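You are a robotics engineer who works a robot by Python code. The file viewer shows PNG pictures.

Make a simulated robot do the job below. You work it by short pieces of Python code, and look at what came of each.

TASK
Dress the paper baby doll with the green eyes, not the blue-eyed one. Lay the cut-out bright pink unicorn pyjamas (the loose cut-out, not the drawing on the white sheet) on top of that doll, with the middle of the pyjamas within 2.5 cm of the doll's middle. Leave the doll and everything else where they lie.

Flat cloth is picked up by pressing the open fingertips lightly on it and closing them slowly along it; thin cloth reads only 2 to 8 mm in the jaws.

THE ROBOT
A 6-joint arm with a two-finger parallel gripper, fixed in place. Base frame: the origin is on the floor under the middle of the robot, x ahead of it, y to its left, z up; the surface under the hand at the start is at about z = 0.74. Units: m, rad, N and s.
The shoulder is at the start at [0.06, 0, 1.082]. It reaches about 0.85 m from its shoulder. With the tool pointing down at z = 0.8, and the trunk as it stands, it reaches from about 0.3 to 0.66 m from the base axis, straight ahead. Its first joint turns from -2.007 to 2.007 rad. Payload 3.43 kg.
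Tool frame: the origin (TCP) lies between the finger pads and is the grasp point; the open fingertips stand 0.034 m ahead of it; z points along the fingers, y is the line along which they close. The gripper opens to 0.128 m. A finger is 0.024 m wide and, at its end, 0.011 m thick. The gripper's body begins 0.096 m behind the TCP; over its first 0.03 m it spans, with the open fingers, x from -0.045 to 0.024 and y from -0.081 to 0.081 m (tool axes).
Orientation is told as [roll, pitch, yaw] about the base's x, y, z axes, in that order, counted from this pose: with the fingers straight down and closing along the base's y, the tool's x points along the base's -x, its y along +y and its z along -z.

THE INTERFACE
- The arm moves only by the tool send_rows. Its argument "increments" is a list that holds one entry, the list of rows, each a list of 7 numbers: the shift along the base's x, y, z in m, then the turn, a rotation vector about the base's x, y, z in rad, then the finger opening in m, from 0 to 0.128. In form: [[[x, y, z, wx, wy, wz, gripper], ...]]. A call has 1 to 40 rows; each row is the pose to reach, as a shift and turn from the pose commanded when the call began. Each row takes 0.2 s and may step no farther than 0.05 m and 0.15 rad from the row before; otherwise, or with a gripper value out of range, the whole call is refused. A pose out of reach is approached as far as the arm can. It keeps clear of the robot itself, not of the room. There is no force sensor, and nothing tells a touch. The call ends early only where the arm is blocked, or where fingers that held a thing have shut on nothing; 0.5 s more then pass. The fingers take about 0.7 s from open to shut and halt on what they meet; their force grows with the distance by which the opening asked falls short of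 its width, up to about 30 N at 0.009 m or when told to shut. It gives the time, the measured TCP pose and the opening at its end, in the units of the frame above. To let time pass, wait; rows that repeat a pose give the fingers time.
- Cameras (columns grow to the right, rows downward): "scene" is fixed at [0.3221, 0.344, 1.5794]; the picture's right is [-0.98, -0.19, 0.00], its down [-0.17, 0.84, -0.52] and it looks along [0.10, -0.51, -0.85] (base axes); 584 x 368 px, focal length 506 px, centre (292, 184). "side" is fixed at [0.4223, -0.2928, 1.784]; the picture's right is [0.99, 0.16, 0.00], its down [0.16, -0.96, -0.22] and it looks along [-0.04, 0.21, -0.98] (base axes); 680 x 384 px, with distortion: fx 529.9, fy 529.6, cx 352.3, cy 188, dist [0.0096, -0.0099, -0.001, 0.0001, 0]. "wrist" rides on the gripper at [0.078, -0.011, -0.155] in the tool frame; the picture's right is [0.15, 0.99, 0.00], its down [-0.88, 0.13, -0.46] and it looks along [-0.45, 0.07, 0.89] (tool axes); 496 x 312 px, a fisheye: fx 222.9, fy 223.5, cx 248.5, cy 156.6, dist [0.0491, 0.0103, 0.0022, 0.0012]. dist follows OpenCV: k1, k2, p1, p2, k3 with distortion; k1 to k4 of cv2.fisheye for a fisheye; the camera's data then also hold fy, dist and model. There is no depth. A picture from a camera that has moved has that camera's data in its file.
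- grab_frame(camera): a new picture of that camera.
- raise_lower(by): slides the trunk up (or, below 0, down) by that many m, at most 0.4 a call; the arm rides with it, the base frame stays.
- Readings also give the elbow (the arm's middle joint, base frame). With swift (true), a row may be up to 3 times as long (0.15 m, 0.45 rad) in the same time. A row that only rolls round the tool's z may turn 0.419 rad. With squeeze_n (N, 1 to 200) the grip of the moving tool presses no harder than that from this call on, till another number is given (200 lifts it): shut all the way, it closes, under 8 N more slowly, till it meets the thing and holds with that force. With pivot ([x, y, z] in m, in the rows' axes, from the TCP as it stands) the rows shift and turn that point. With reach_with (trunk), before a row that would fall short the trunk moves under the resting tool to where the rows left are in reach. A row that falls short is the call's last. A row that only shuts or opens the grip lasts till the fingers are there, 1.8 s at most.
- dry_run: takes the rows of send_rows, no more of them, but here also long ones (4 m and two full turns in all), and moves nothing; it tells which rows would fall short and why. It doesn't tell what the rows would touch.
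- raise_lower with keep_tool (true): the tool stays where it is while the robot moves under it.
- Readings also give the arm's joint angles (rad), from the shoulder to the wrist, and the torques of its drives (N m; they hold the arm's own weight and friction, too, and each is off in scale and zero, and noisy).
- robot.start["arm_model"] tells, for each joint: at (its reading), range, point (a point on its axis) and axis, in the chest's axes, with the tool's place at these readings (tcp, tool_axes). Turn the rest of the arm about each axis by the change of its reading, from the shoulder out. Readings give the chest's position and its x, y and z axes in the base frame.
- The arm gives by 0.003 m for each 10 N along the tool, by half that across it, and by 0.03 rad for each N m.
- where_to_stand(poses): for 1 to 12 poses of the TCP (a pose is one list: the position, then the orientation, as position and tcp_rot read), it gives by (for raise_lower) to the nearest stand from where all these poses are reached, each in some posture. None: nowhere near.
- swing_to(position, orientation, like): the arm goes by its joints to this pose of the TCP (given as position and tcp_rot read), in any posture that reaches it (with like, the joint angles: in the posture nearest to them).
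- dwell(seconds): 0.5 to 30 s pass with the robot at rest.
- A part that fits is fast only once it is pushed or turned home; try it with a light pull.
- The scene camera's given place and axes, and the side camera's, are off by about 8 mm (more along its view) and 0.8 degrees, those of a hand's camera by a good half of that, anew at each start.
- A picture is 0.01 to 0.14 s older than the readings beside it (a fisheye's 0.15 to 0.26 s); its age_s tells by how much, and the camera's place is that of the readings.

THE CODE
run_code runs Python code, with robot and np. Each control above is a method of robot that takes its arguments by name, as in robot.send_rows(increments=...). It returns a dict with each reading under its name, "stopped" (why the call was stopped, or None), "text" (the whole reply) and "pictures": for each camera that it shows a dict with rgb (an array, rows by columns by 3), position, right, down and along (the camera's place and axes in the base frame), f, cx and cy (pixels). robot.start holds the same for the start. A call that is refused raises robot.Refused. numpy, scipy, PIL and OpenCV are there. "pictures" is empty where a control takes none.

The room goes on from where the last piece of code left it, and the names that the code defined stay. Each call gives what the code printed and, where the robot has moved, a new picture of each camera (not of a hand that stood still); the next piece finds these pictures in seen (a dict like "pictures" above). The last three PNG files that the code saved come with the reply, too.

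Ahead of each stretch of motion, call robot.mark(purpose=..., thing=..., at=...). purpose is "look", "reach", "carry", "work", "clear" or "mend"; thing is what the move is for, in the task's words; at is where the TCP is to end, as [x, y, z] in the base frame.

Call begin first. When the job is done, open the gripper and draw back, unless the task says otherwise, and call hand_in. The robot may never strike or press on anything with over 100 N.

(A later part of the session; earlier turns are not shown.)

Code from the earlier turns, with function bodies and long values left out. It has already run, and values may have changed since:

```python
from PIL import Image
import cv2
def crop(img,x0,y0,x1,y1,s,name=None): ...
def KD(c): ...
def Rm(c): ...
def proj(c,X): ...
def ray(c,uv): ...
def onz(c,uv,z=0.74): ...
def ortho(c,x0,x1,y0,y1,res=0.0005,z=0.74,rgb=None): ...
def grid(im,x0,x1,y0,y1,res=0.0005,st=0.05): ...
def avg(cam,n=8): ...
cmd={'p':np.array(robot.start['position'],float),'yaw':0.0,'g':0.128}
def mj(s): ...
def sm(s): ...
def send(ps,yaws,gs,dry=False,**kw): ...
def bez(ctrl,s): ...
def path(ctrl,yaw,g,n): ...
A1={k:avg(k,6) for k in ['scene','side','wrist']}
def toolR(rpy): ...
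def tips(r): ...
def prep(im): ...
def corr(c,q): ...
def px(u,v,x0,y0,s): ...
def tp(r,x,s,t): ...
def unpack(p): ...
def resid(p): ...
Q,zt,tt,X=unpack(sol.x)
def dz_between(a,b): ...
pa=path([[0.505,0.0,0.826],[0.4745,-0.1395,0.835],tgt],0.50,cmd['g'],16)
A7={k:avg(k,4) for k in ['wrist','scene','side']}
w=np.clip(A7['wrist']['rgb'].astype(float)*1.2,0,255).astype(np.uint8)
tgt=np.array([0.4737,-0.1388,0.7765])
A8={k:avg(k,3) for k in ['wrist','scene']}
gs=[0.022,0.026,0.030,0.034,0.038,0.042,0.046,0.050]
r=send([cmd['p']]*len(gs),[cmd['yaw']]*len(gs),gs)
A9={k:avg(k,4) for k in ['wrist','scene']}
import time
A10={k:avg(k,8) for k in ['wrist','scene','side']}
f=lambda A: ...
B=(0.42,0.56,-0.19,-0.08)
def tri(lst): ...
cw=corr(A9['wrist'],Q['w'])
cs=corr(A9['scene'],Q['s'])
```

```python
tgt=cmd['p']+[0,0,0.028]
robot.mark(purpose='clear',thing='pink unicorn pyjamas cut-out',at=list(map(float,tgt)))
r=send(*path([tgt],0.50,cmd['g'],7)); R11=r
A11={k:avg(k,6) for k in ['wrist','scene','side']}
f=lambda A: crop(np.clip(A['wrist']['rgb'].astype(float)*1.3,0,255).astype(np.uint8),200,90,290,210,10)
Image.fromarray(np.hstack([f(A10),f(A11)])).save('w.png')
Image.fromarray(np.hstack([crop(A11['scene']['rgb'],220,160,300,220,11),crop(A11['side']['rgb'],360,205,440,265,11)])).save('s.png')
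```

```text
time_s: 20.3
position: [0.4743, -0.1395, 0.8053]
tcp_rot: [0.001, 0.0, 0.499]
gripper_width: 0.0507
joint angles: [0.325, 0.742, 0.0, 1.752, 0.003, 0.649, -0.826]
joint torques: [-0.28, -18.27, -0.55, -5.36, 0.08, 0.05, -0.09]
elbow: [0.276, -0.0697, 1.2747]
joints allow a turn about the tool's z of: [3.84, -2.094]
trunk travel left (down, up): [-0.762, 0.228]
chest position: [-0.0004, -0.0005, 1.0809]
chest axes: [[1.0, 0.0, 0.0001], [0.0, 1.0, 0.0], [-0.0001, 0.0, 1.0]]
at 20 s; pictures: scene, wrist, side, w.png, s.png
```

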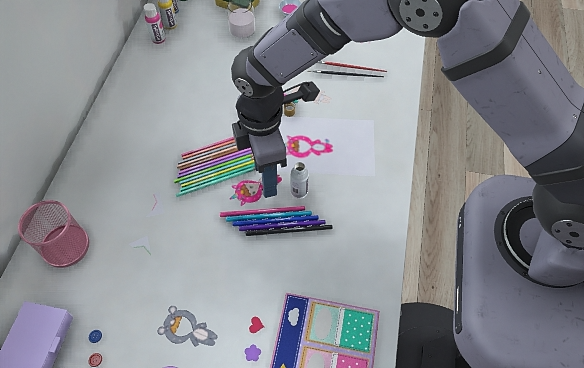

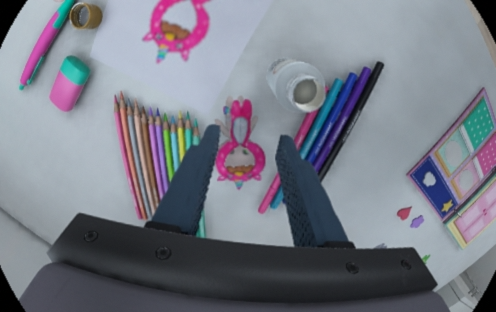

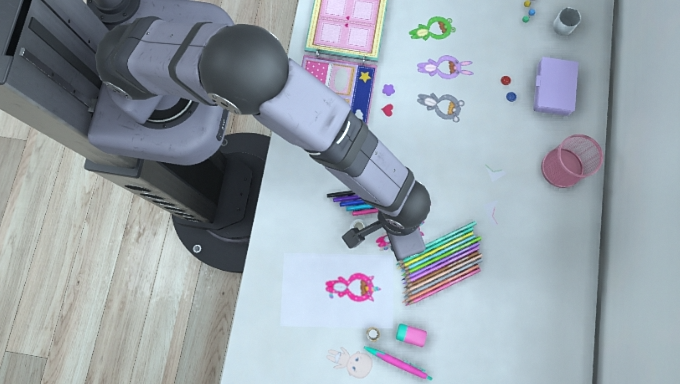

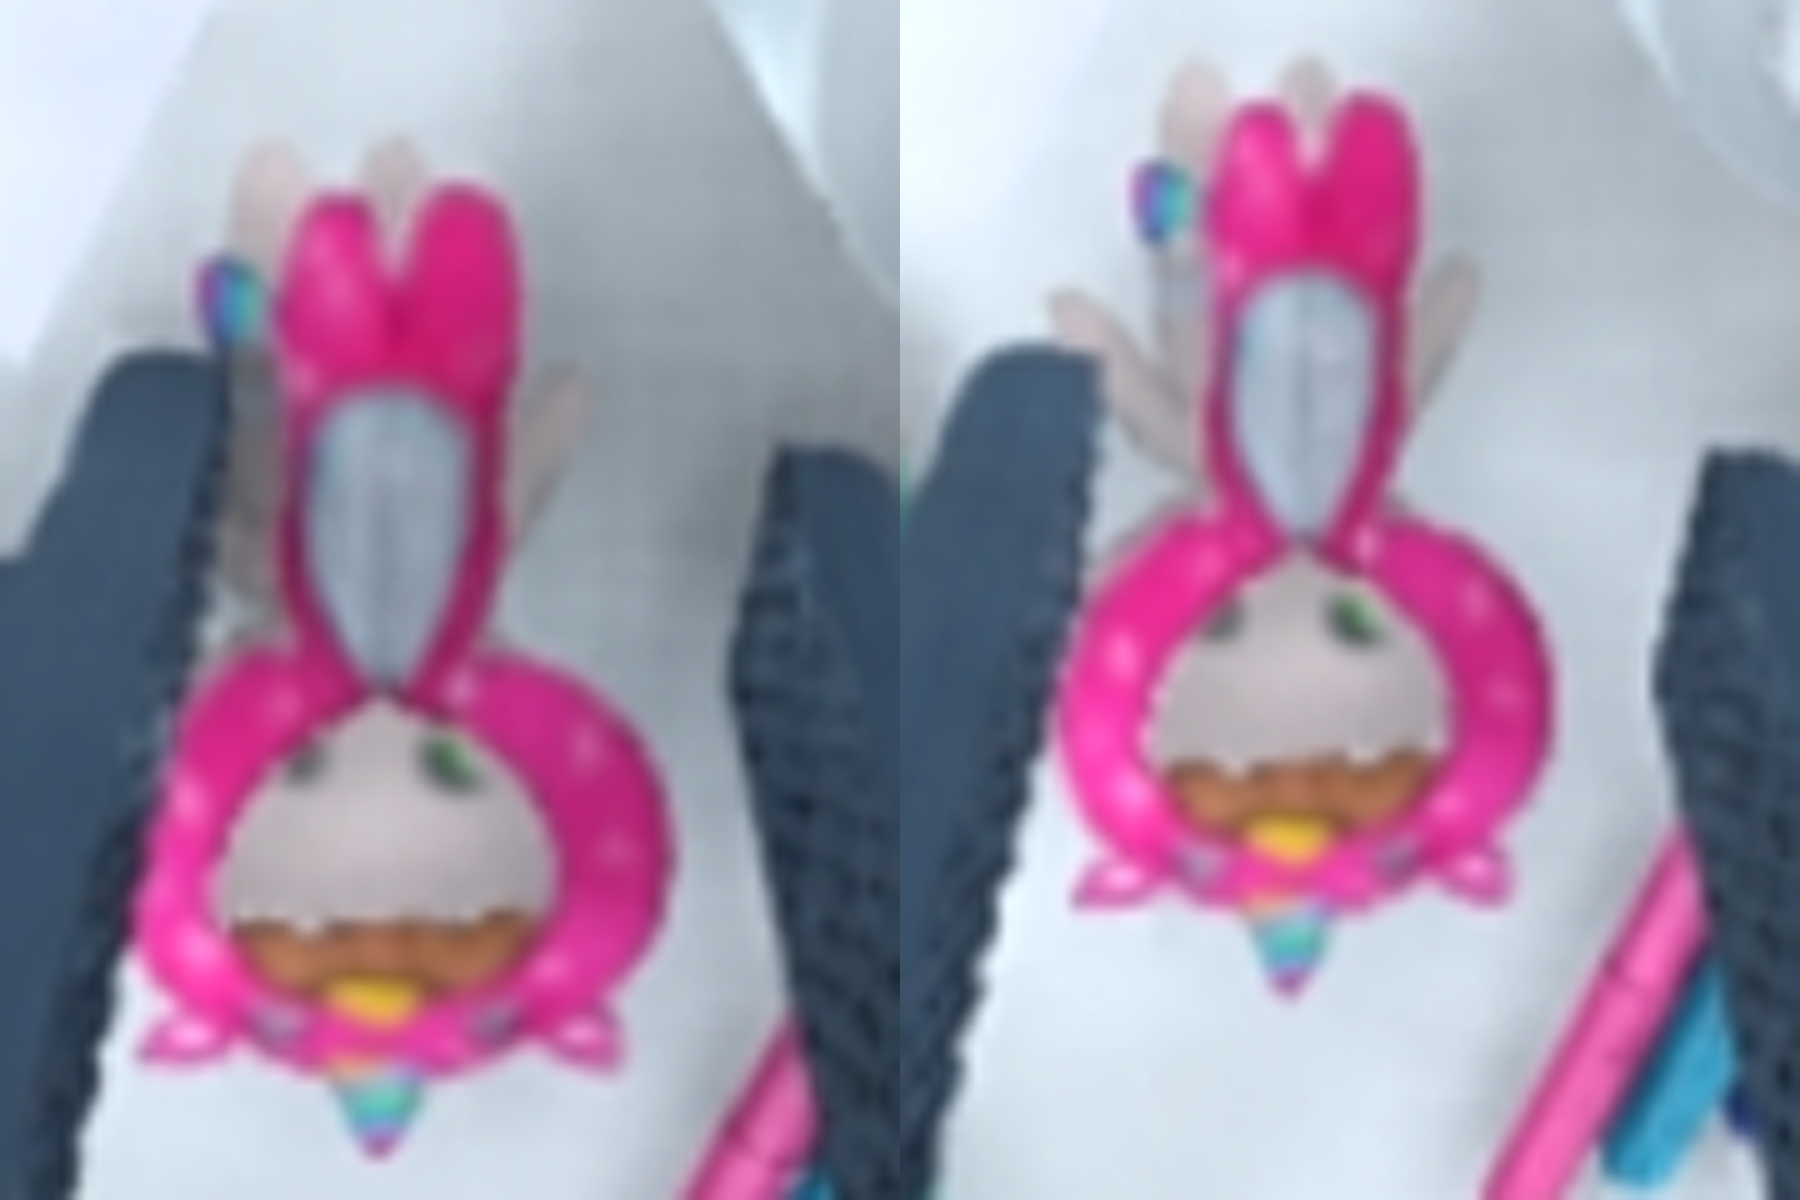

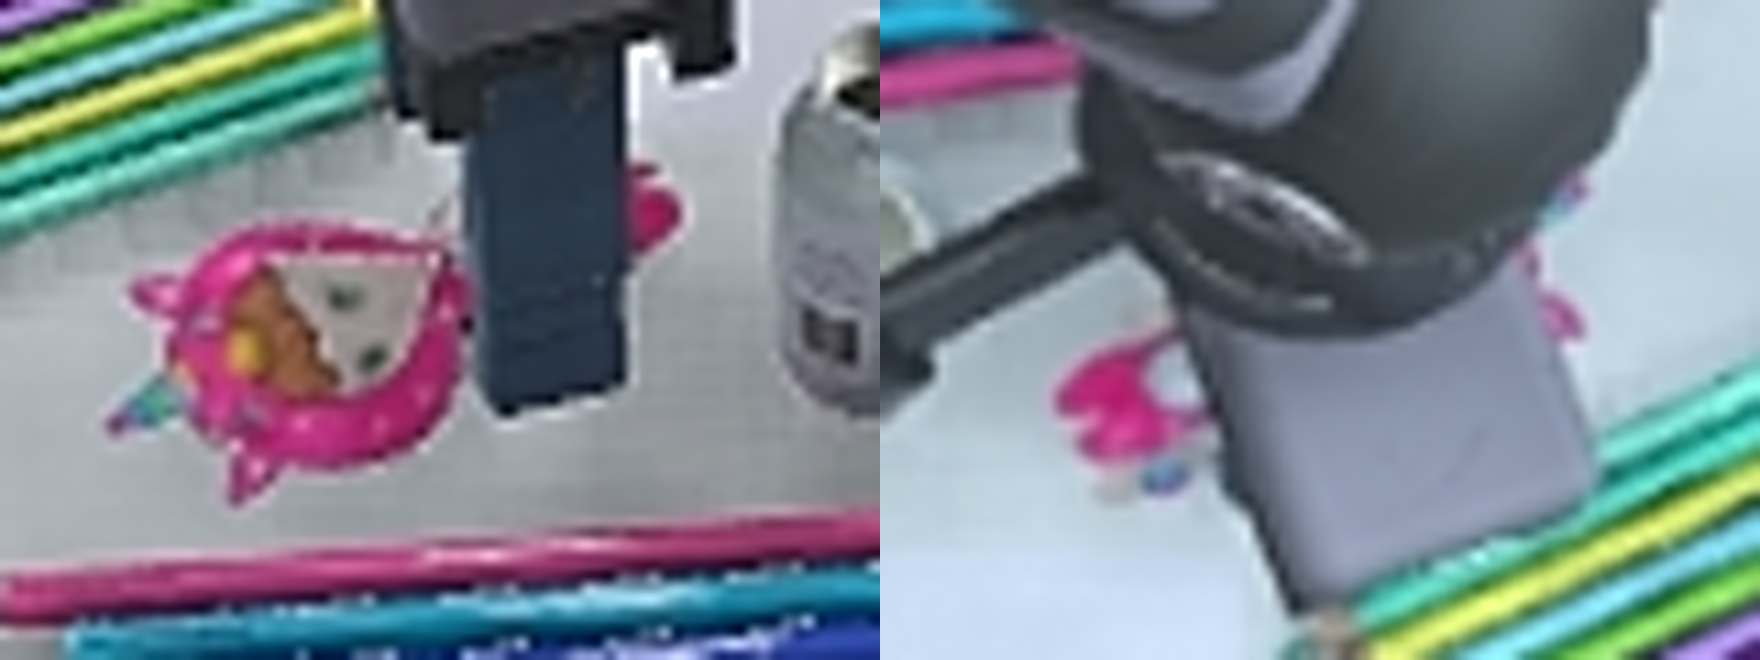

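```python
r=robot.dwell(seconds=4); print(r['text'])
A12={k:avg(k,6) for k in ['wrist','scene','side']}
Image.fromarray(np.hstack([f(A11),f(A12)])).save('w.png')
Image.fromarray(np.hstack([crop(A12['scene']['rgb'],220,160,300,220,11),crop(A12['side']['rgb'],360,205,440,265,11)])).save('s.png')
```

```text
time_s: 24.3
position: [0.4743, -0.1395, 0.8048]
tcp_rot: [0.003, 0.0, 0.499]
gripper_width: 0.0507
joint angles: [0.325, 0.744, 0.0, 1.751, 0.003, 0.649, -0.826]
joint torques: [-0.04, -18.38, -0.13, -5.28, -0.03, 0.09, 0.0]
elbow: [0.276, -0.0697, 1.2747]
trunk travel left (down, up): [-0.762, 0.228]
chest position: [-0.0003, -0.0005, 1.0809]
chest axes: [[1.0, 0.0, 0.0], [0.0, 1.0, 0.0], [0.0, 0.0, 1.0]]
at 24 s; pictures: scene, wrist, side, w.png, s.png
```

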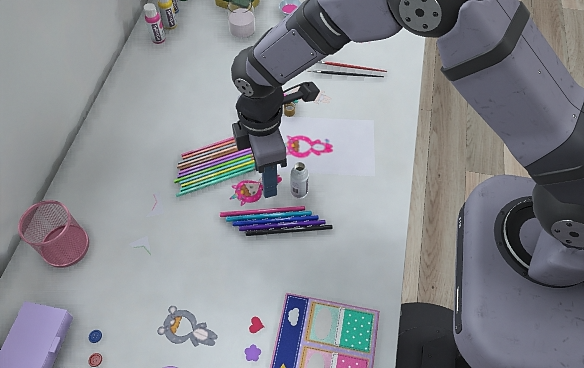

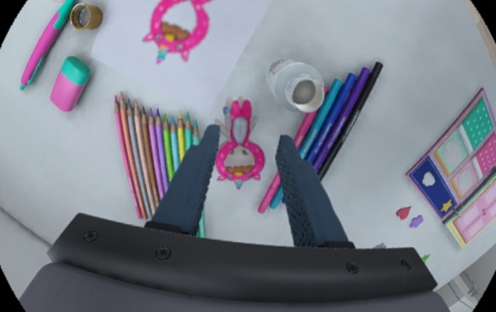

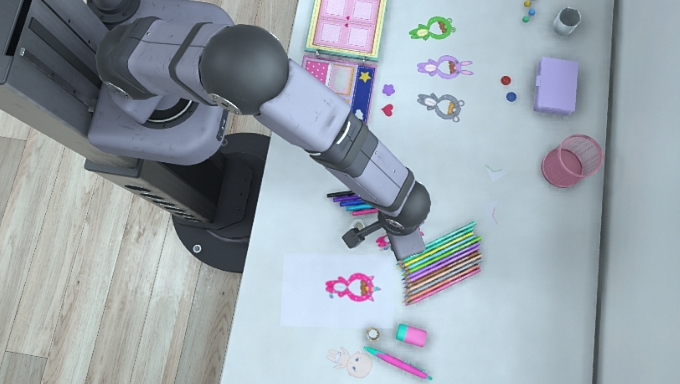

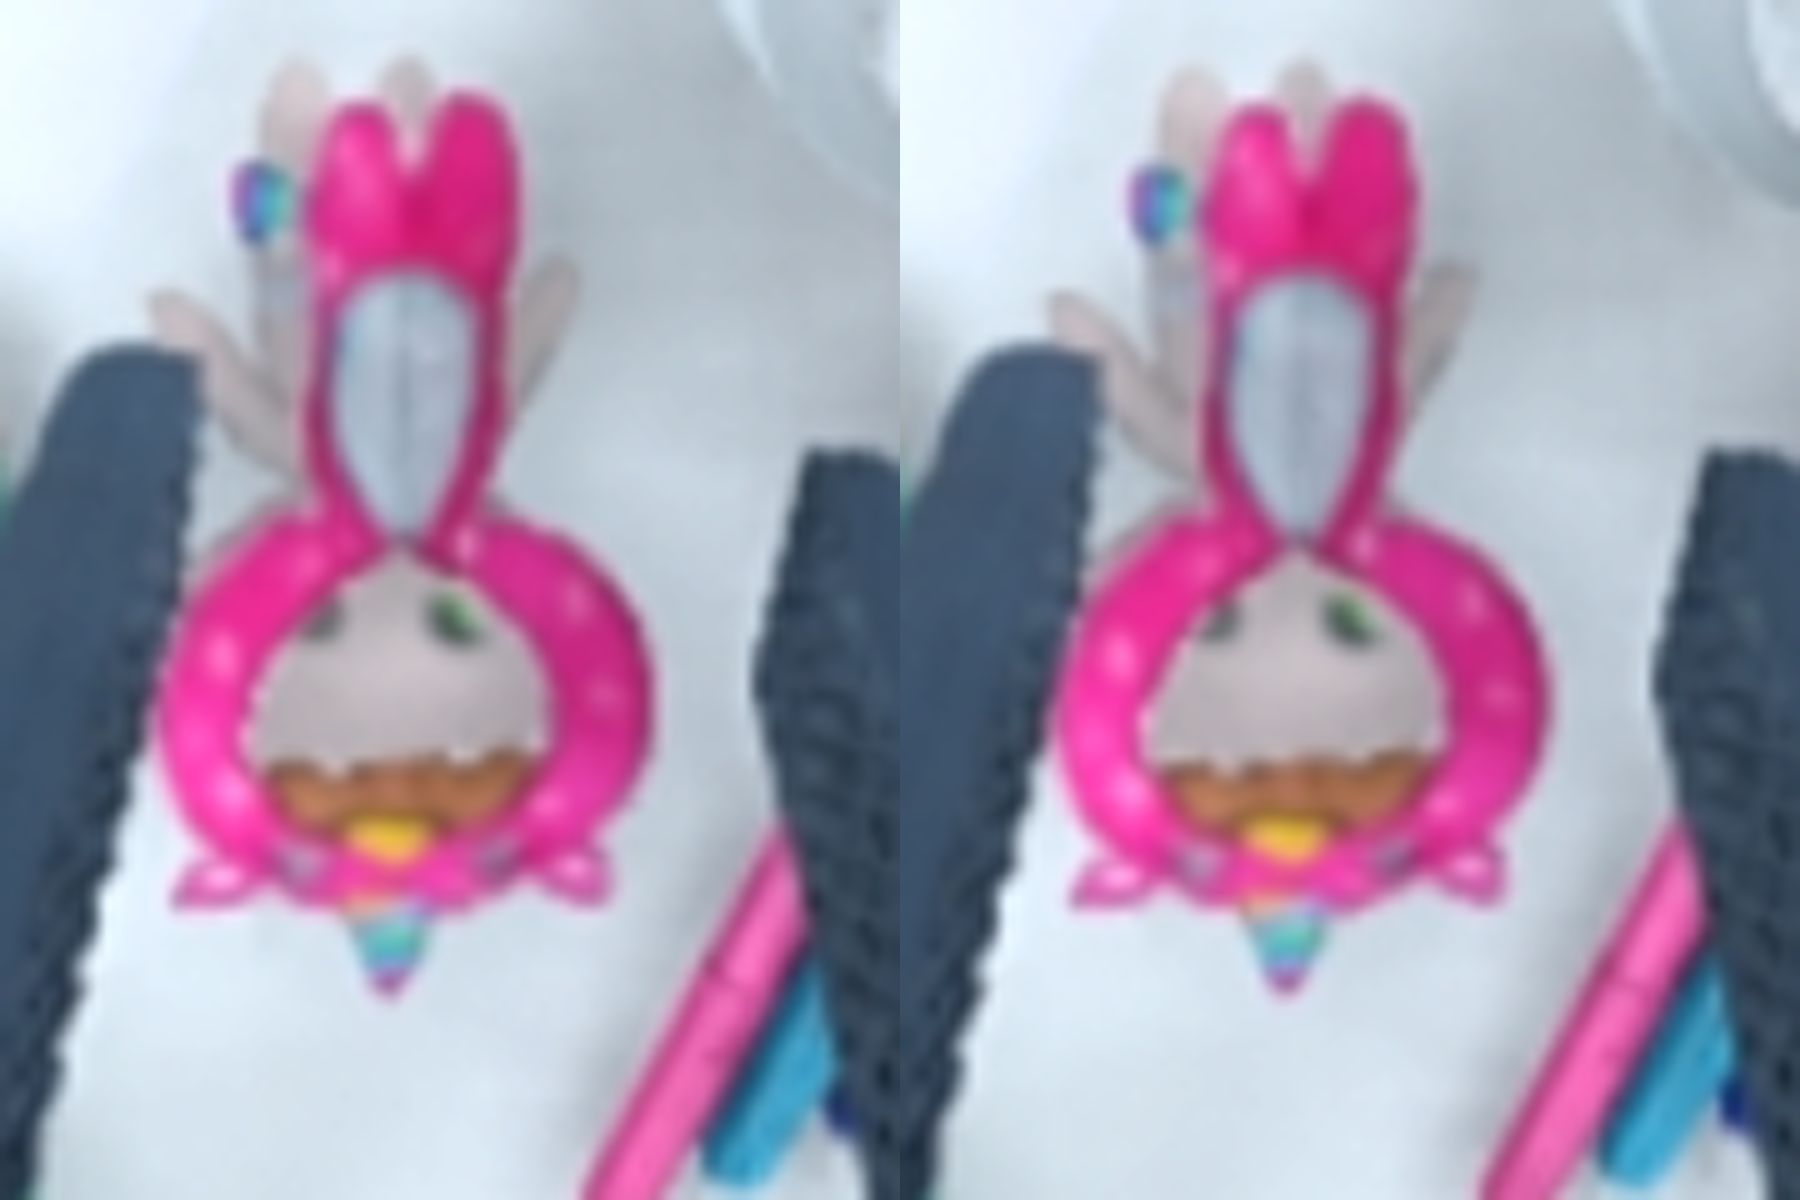

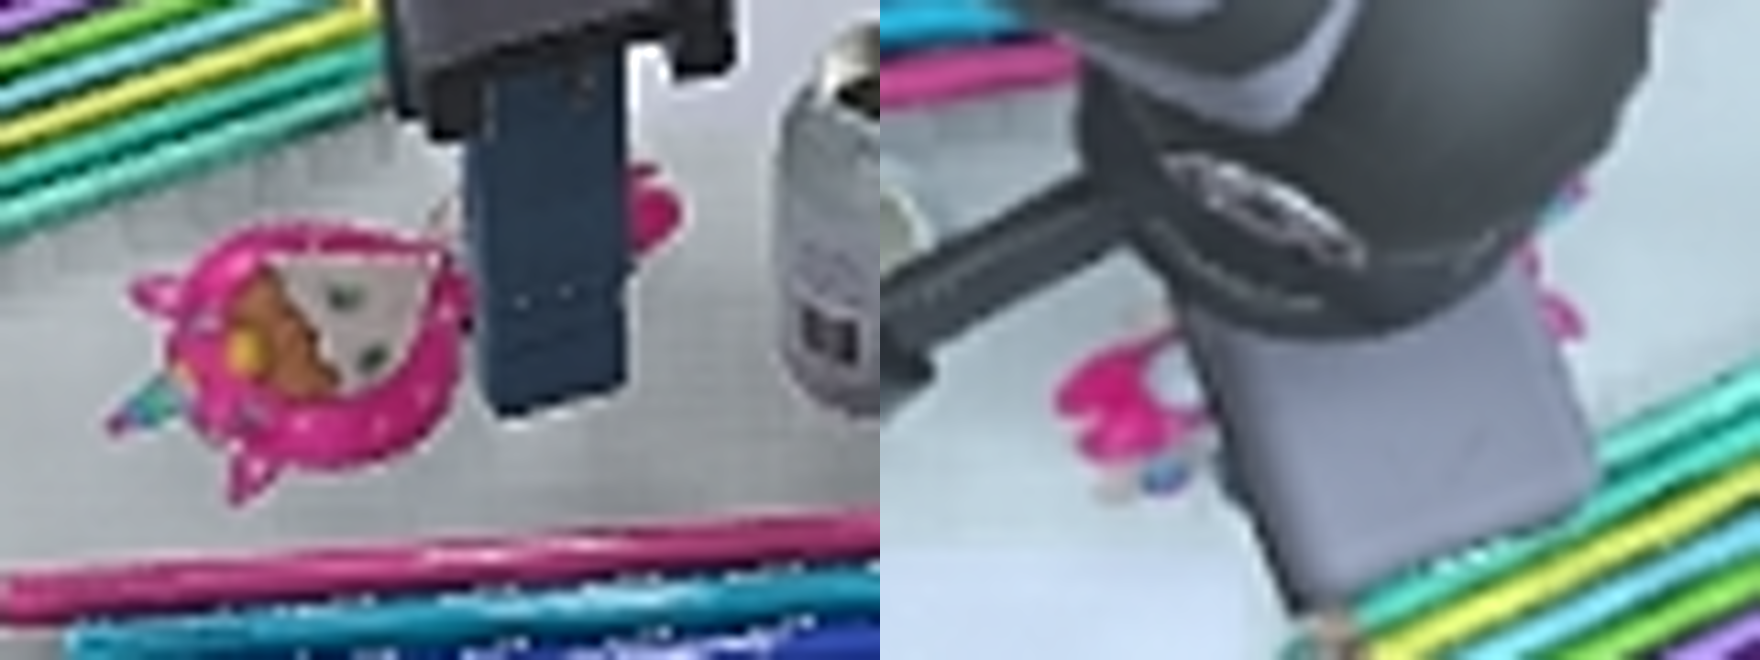

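```python
hd=0.613; u=np.array([np.cos(hd),np.sin(hd)])
c=np.array([0.4864,-0.140])-0.008*u+np.array([-0.0008,0.0005])
robot.mark(purpose='mend',thing='pink unicorn pyjamas cut-out',at=[float(c[0]),float(c[1]),0.780])
tgt=np.array([c[0],c[1],0.7845])
ps,ys,gs=path([[c[0],c[1],0.805],[c[0],c[1],0.797],tgt],hd,0.003,11)
ys=[0.5+(hd-0.5)*sm(min(1,(i+1)/5)) for i in range(11)]
gs=[0.05+(0.003-0.05)*min(1,(i+1)/4) for i in range(11)]
print(np.c_[ps,ys,gs])
r=send(ps,ys,gs); R13=r
A13={k:avg(k,6) for k in ['wrist','scene','side']}
f=lambda A: crop(np.clip(A['wrist']['rgb'].astype(float)*1.3,0,255).astype(np.uint8),200,90,295,220,9)
Image.fromarray(np.hstack([f(A12),f(A13)])).save('w.png')
Image.fromarray(np.hstack([crop(A13['scene']['rgb'],220,160,300,220,11),crop(A13['side']['rgb'],360,205,440,265,11)])).save('s.png')
```

```text
[[ 0.4741 -0.1392  0.8045  0.5118  0.0383]
 [ 0.475  -0.1401  0.8044  0.5398  0.0265]
 [ 0.4761 -0.1412  0.8039  0.5732  0.0147]
 [ 0.4772 -0.1423  0.8028  0.6012  0.003 ]
 [ 0.4781 -0.1431  0.8007  0.613   0.003 ]
 [ 0.4786 -0.1437  0.7979  0.613   0.003 ]
 [ 0.4789 -0.144   0.7944  0.613   0.003 ]
 [ 0.479  -0.1441  0.7909  0.613   0.003 ]
 [ 0.4791 -0.1441  0.7877  0.613   0.003 ]
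 [ 0.4791 -0.1441  0.7854  0.613   0.003 ]
 [ 0.4791 -0.1441  0.7845  0.613   0.003 ]]
time_s: 27.0
position: [0.4792, -0.1443, 0.7851]
tcp_rot: [-0.004, -0.002, 0.613]
gripper_width: 0.0025
joint angles: [0.332, 0.803, 0.0, 1.719, -0.002, 0.616, -0.944]
joint torques: [-0.36, -19.23, -0.17, -5.08, 0.0, -0.02, 0.02]
elbow: [0.2851, -0.0757, 1.2603]
joints allow a turn about the tool's z of: [3.84, -2.094]
trunk travel left (down, up): [-0.762, 0.228]
chest position: [-0.0003, -0.0005, 1.0809]
chest axes: [[1.0, 0.0, 0.0], [0.0, 1.0, 0.0], [0.0, 0.0, 1.0]]
stopped in row 11: the held thing left the tool; the commanded pose is now the measured one
at 27 s; pictures: scene, wrist, side, w.png, s.png
```

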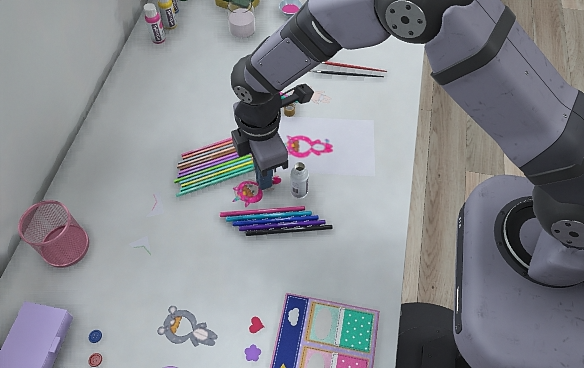

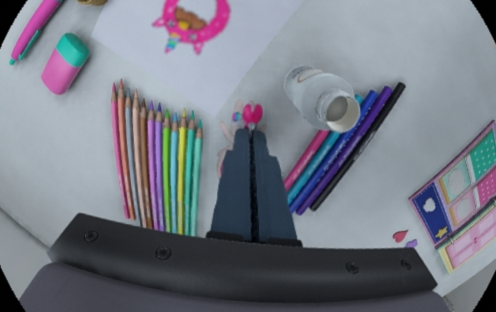

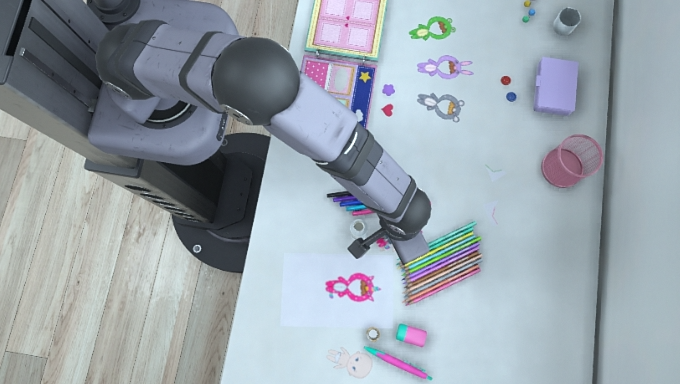

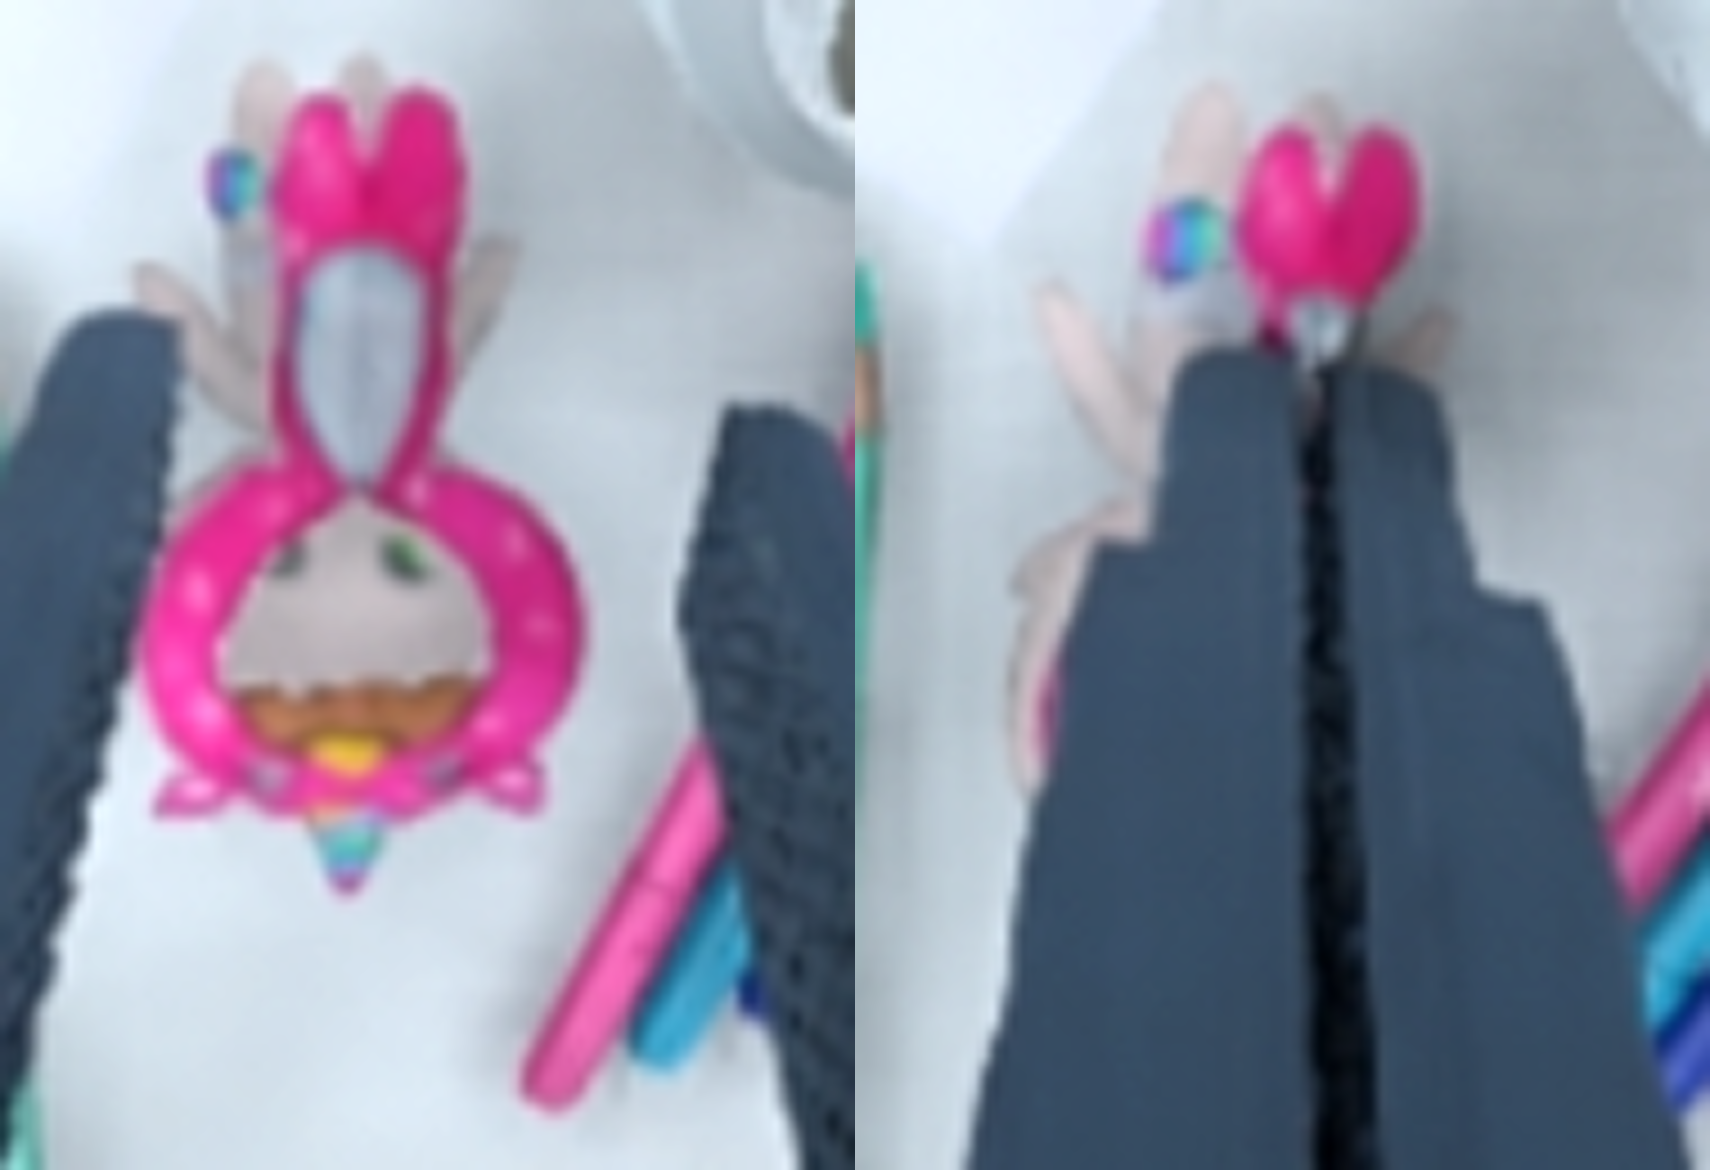

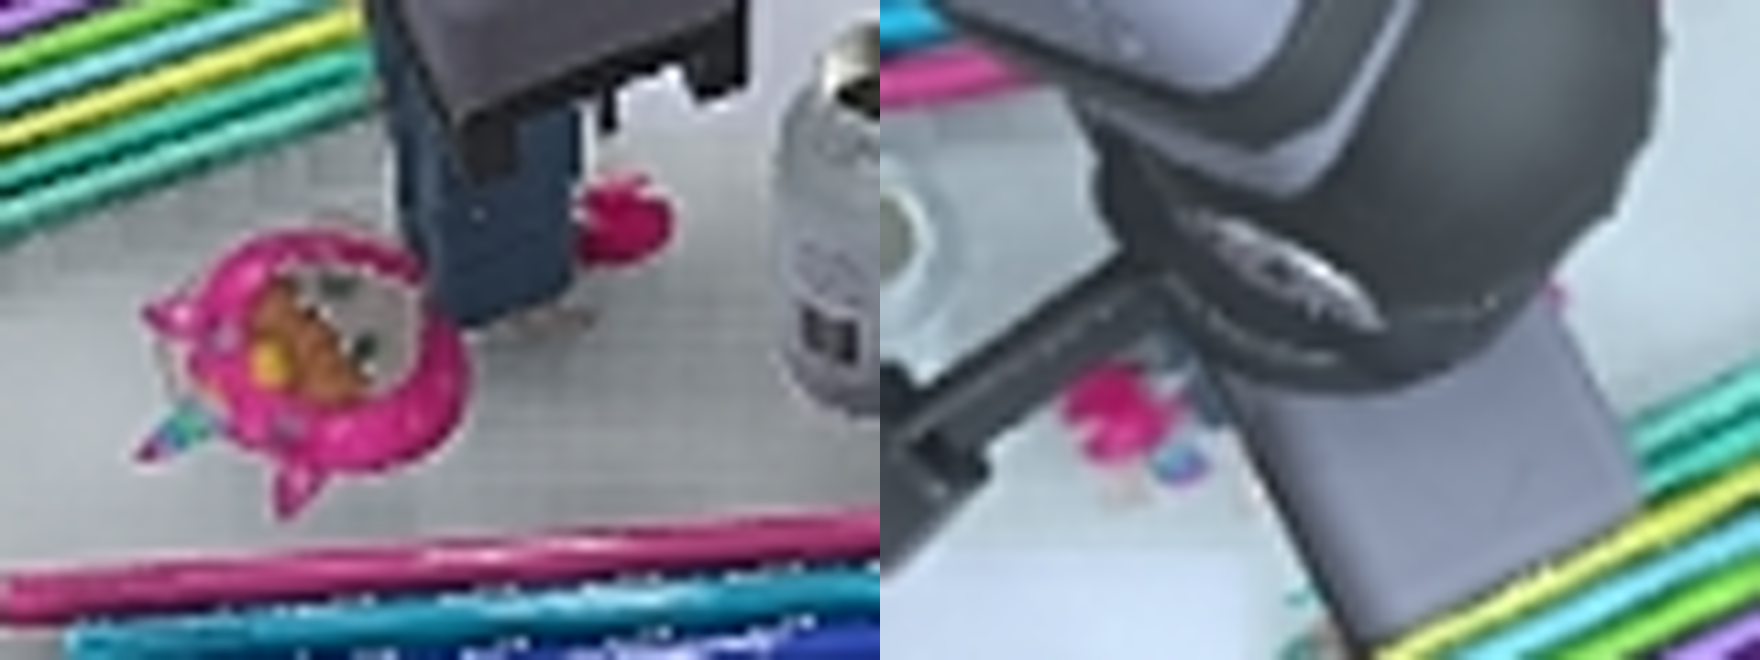

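```python
cmd['p']=np.array(R13['position'],float); cmd['yaw']=0.613
A13={k:avg(k,12) for k in ['wrist','scene','side']}
def gam(im,g=0.6): return (255*(im/255.)**g).astype(np.uint8)
def big(im,x0,y0,x1,y1,s): return cv2.resize(im[y0:y1,x0:x1],None,fx=s,fy=s,interpolation=cv2.INTER_LANCZOS4)
w=A13['wrist']['rgb'].astype(np.float32); w=np.clip(w+1.2*(w-cv2.GaussianBlur(w,(0,0),1.0)),0,255)
Image.fromarray(big(gam(w),216,94,280,150,18)).save('w.png')
Image.fromarray(np.hstack([big(gam(A13['scene']['rgb'],.8),250,165,295,205,20),big(A13['side']['rgb'],365,222,410,262,20)])).save('s.png')
cw=corr(A13['wrist'],Q['w']); cs=corr(A13['scene'],Q['s']); cd=corr(A13['side'],Q['d'])
print('tail',tri([(cw,px(1188-855,238,200,90,9)),(cd,px(1180-880,462,360,205,11))]))
print('footL',tri([(cw,px(1385-855,128,200,90,9)),(cd,px(1065-880,415,360,205,11)),(cs,px(670,215,220,160,11))]))
cw=corr(A12['wrist'],Q['w'])
print('tail0',tri([(cw,px(235,185,200,90,9)),(cd,px(1163-880,477,360,205,11))]))
print('footL0',tri([(cw,px(420,92,200,90,9)),(cd,px(1060-880,405,360,205,11)),(cs,px(678,205,220,160,11))]))
```

```text
tail (array([ 0.4714, -0.1659,  0.7389]), [array([0.6, 0.3]), array([0. , 0.3])])
footL (array([ 0.4492, -0.1619,  0.748 ]), [array([-0.1,  0.8]), array([-0.1,  0.2]), array([0.2, 0.1])])
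tail0 (array([ 0.4683, -0.1695,  0.7465]), [array([0., 0.]), array([-0.,  0.])])
footL0 (array([ 0.4478, -0.1609,  0.7536]), [array([0.1, 0.4]), array([-0.2,  0.2]), array([-0.,  0.])])
at 27 s; pictures: w.png, s.png
```

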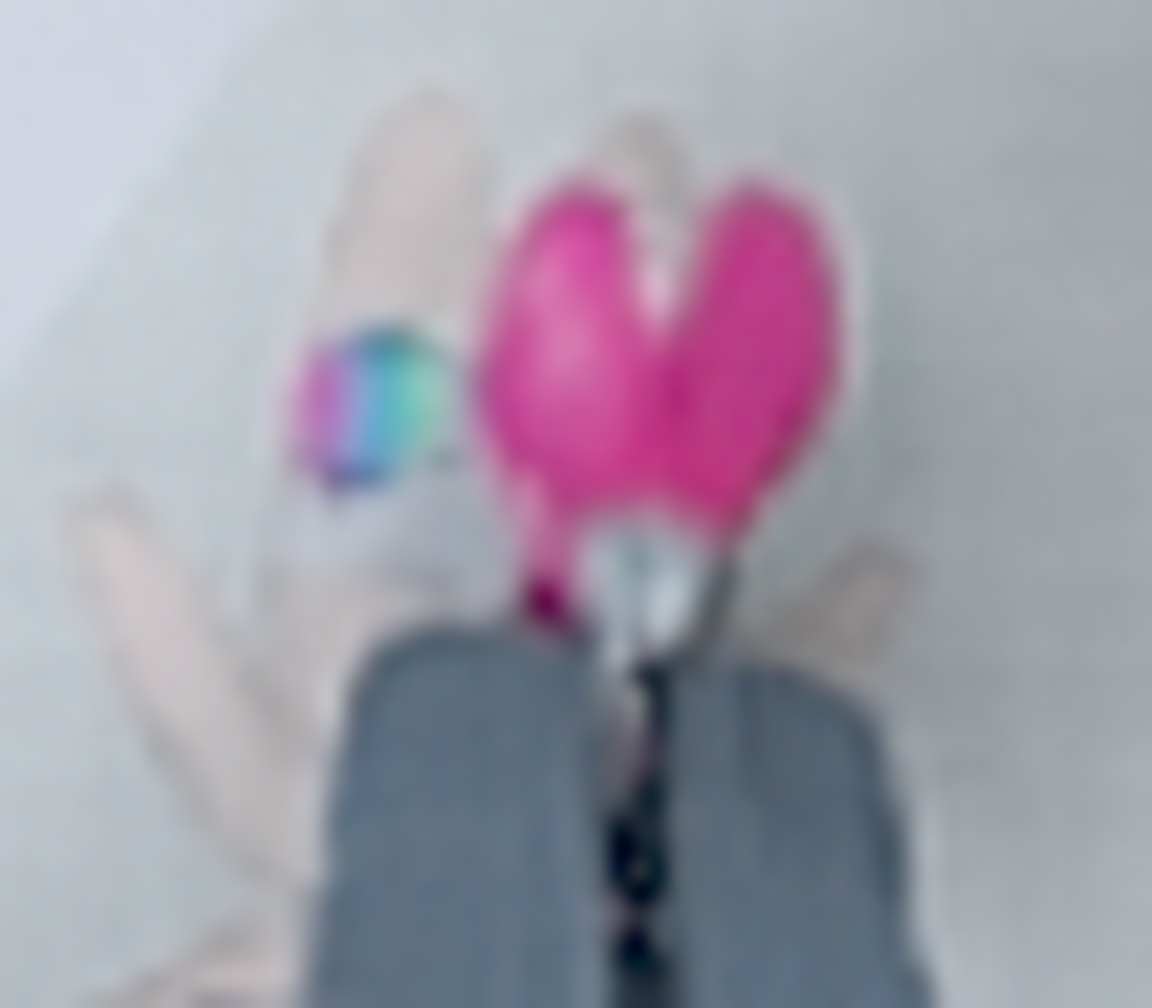

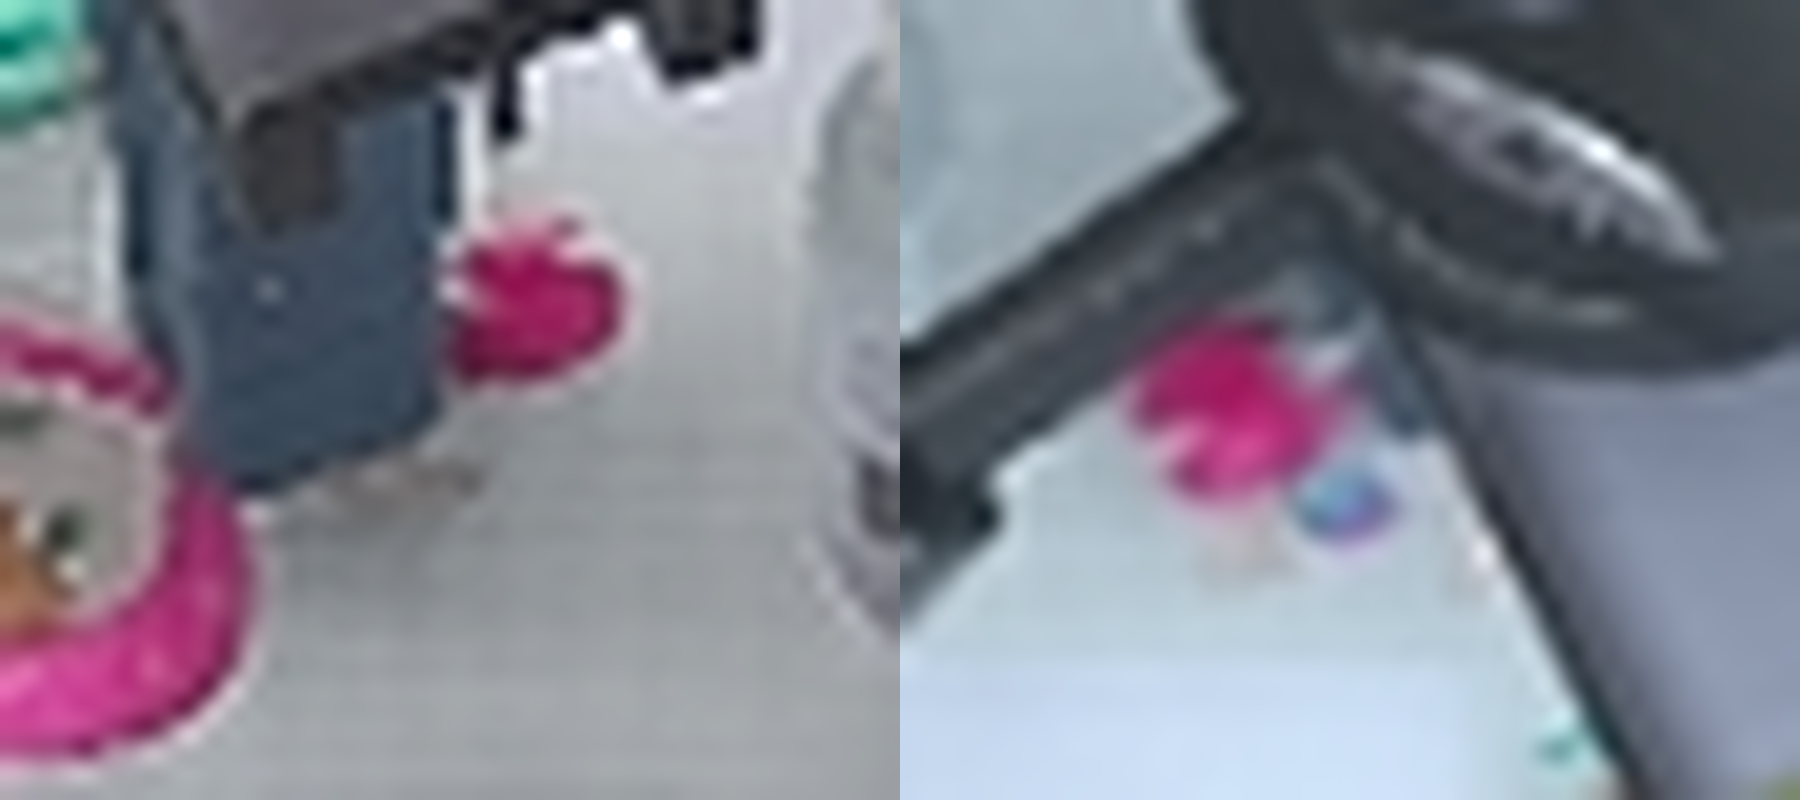

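```python
cw=corr(A13['wrist'],Q['w'])
print('doll hands',onz(cw,[px(1045-855,283,200,90,9),px(1455-855,315,200,90,9)],0.741))
tgt=np.array([cmd['p'][0]-0.0006,cmd['p'][1]+0.0008,0.7795])
robot.mark(purpose='mend',thing='pink unicorn pyjamas cut-out',at=list(map(float,tgt)))
r=send(*path([tgt],cmd['yaw'],0.003,4)); R14=r
if r['stopped']: cmd['p']=np.array(r['position'],float)
A14={k:avg(k,6) for k in ['wrist','scene','side']}
Image.fromarray(np.hstack([f(A13),f(A14)])).save('w.png')
Image.fromarray(np.hstack([crop(A14['scene']['rgb'],220,160,300,220,11),crop(A14['side']['rgb'],360,205,440,265,11)])).save('s.png')
```

```text
doll hands [[ 0.4843 -0.174   0.741 ]
 [ 0.4583 -0.1422  0.741 ]]
time_s: 28.1
position: [0.4784, -0.1445, 0.782]
tcp_rot: [-0.003, -0.003, 0.613]
gripper_width: 0.0028
joint angles: [0.33, 0.812, 0.0, 1.721, -0.003, 0.607, -0.941]
joint torques: [-0.92, -16.06, -0.12, -4.02, 0.1, -0.16, 0.06]
elbow: [0.2865, -0.079, 1.2597]
joints allow a turn about the tool's z of: [3.84, -2.094]
trunk travel left (down, up): [-0.762, 0.228]
chest position: [-0.0007, -0.0004, 1.081]
chest axes: [[1.0, 0.0, 0.0005], [0.0, 1.0, -0.0001], [-0.0005, 0.0001, 1.0]]
at 28 s; pictures: scene, wrist, side, w.png, s.png
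```

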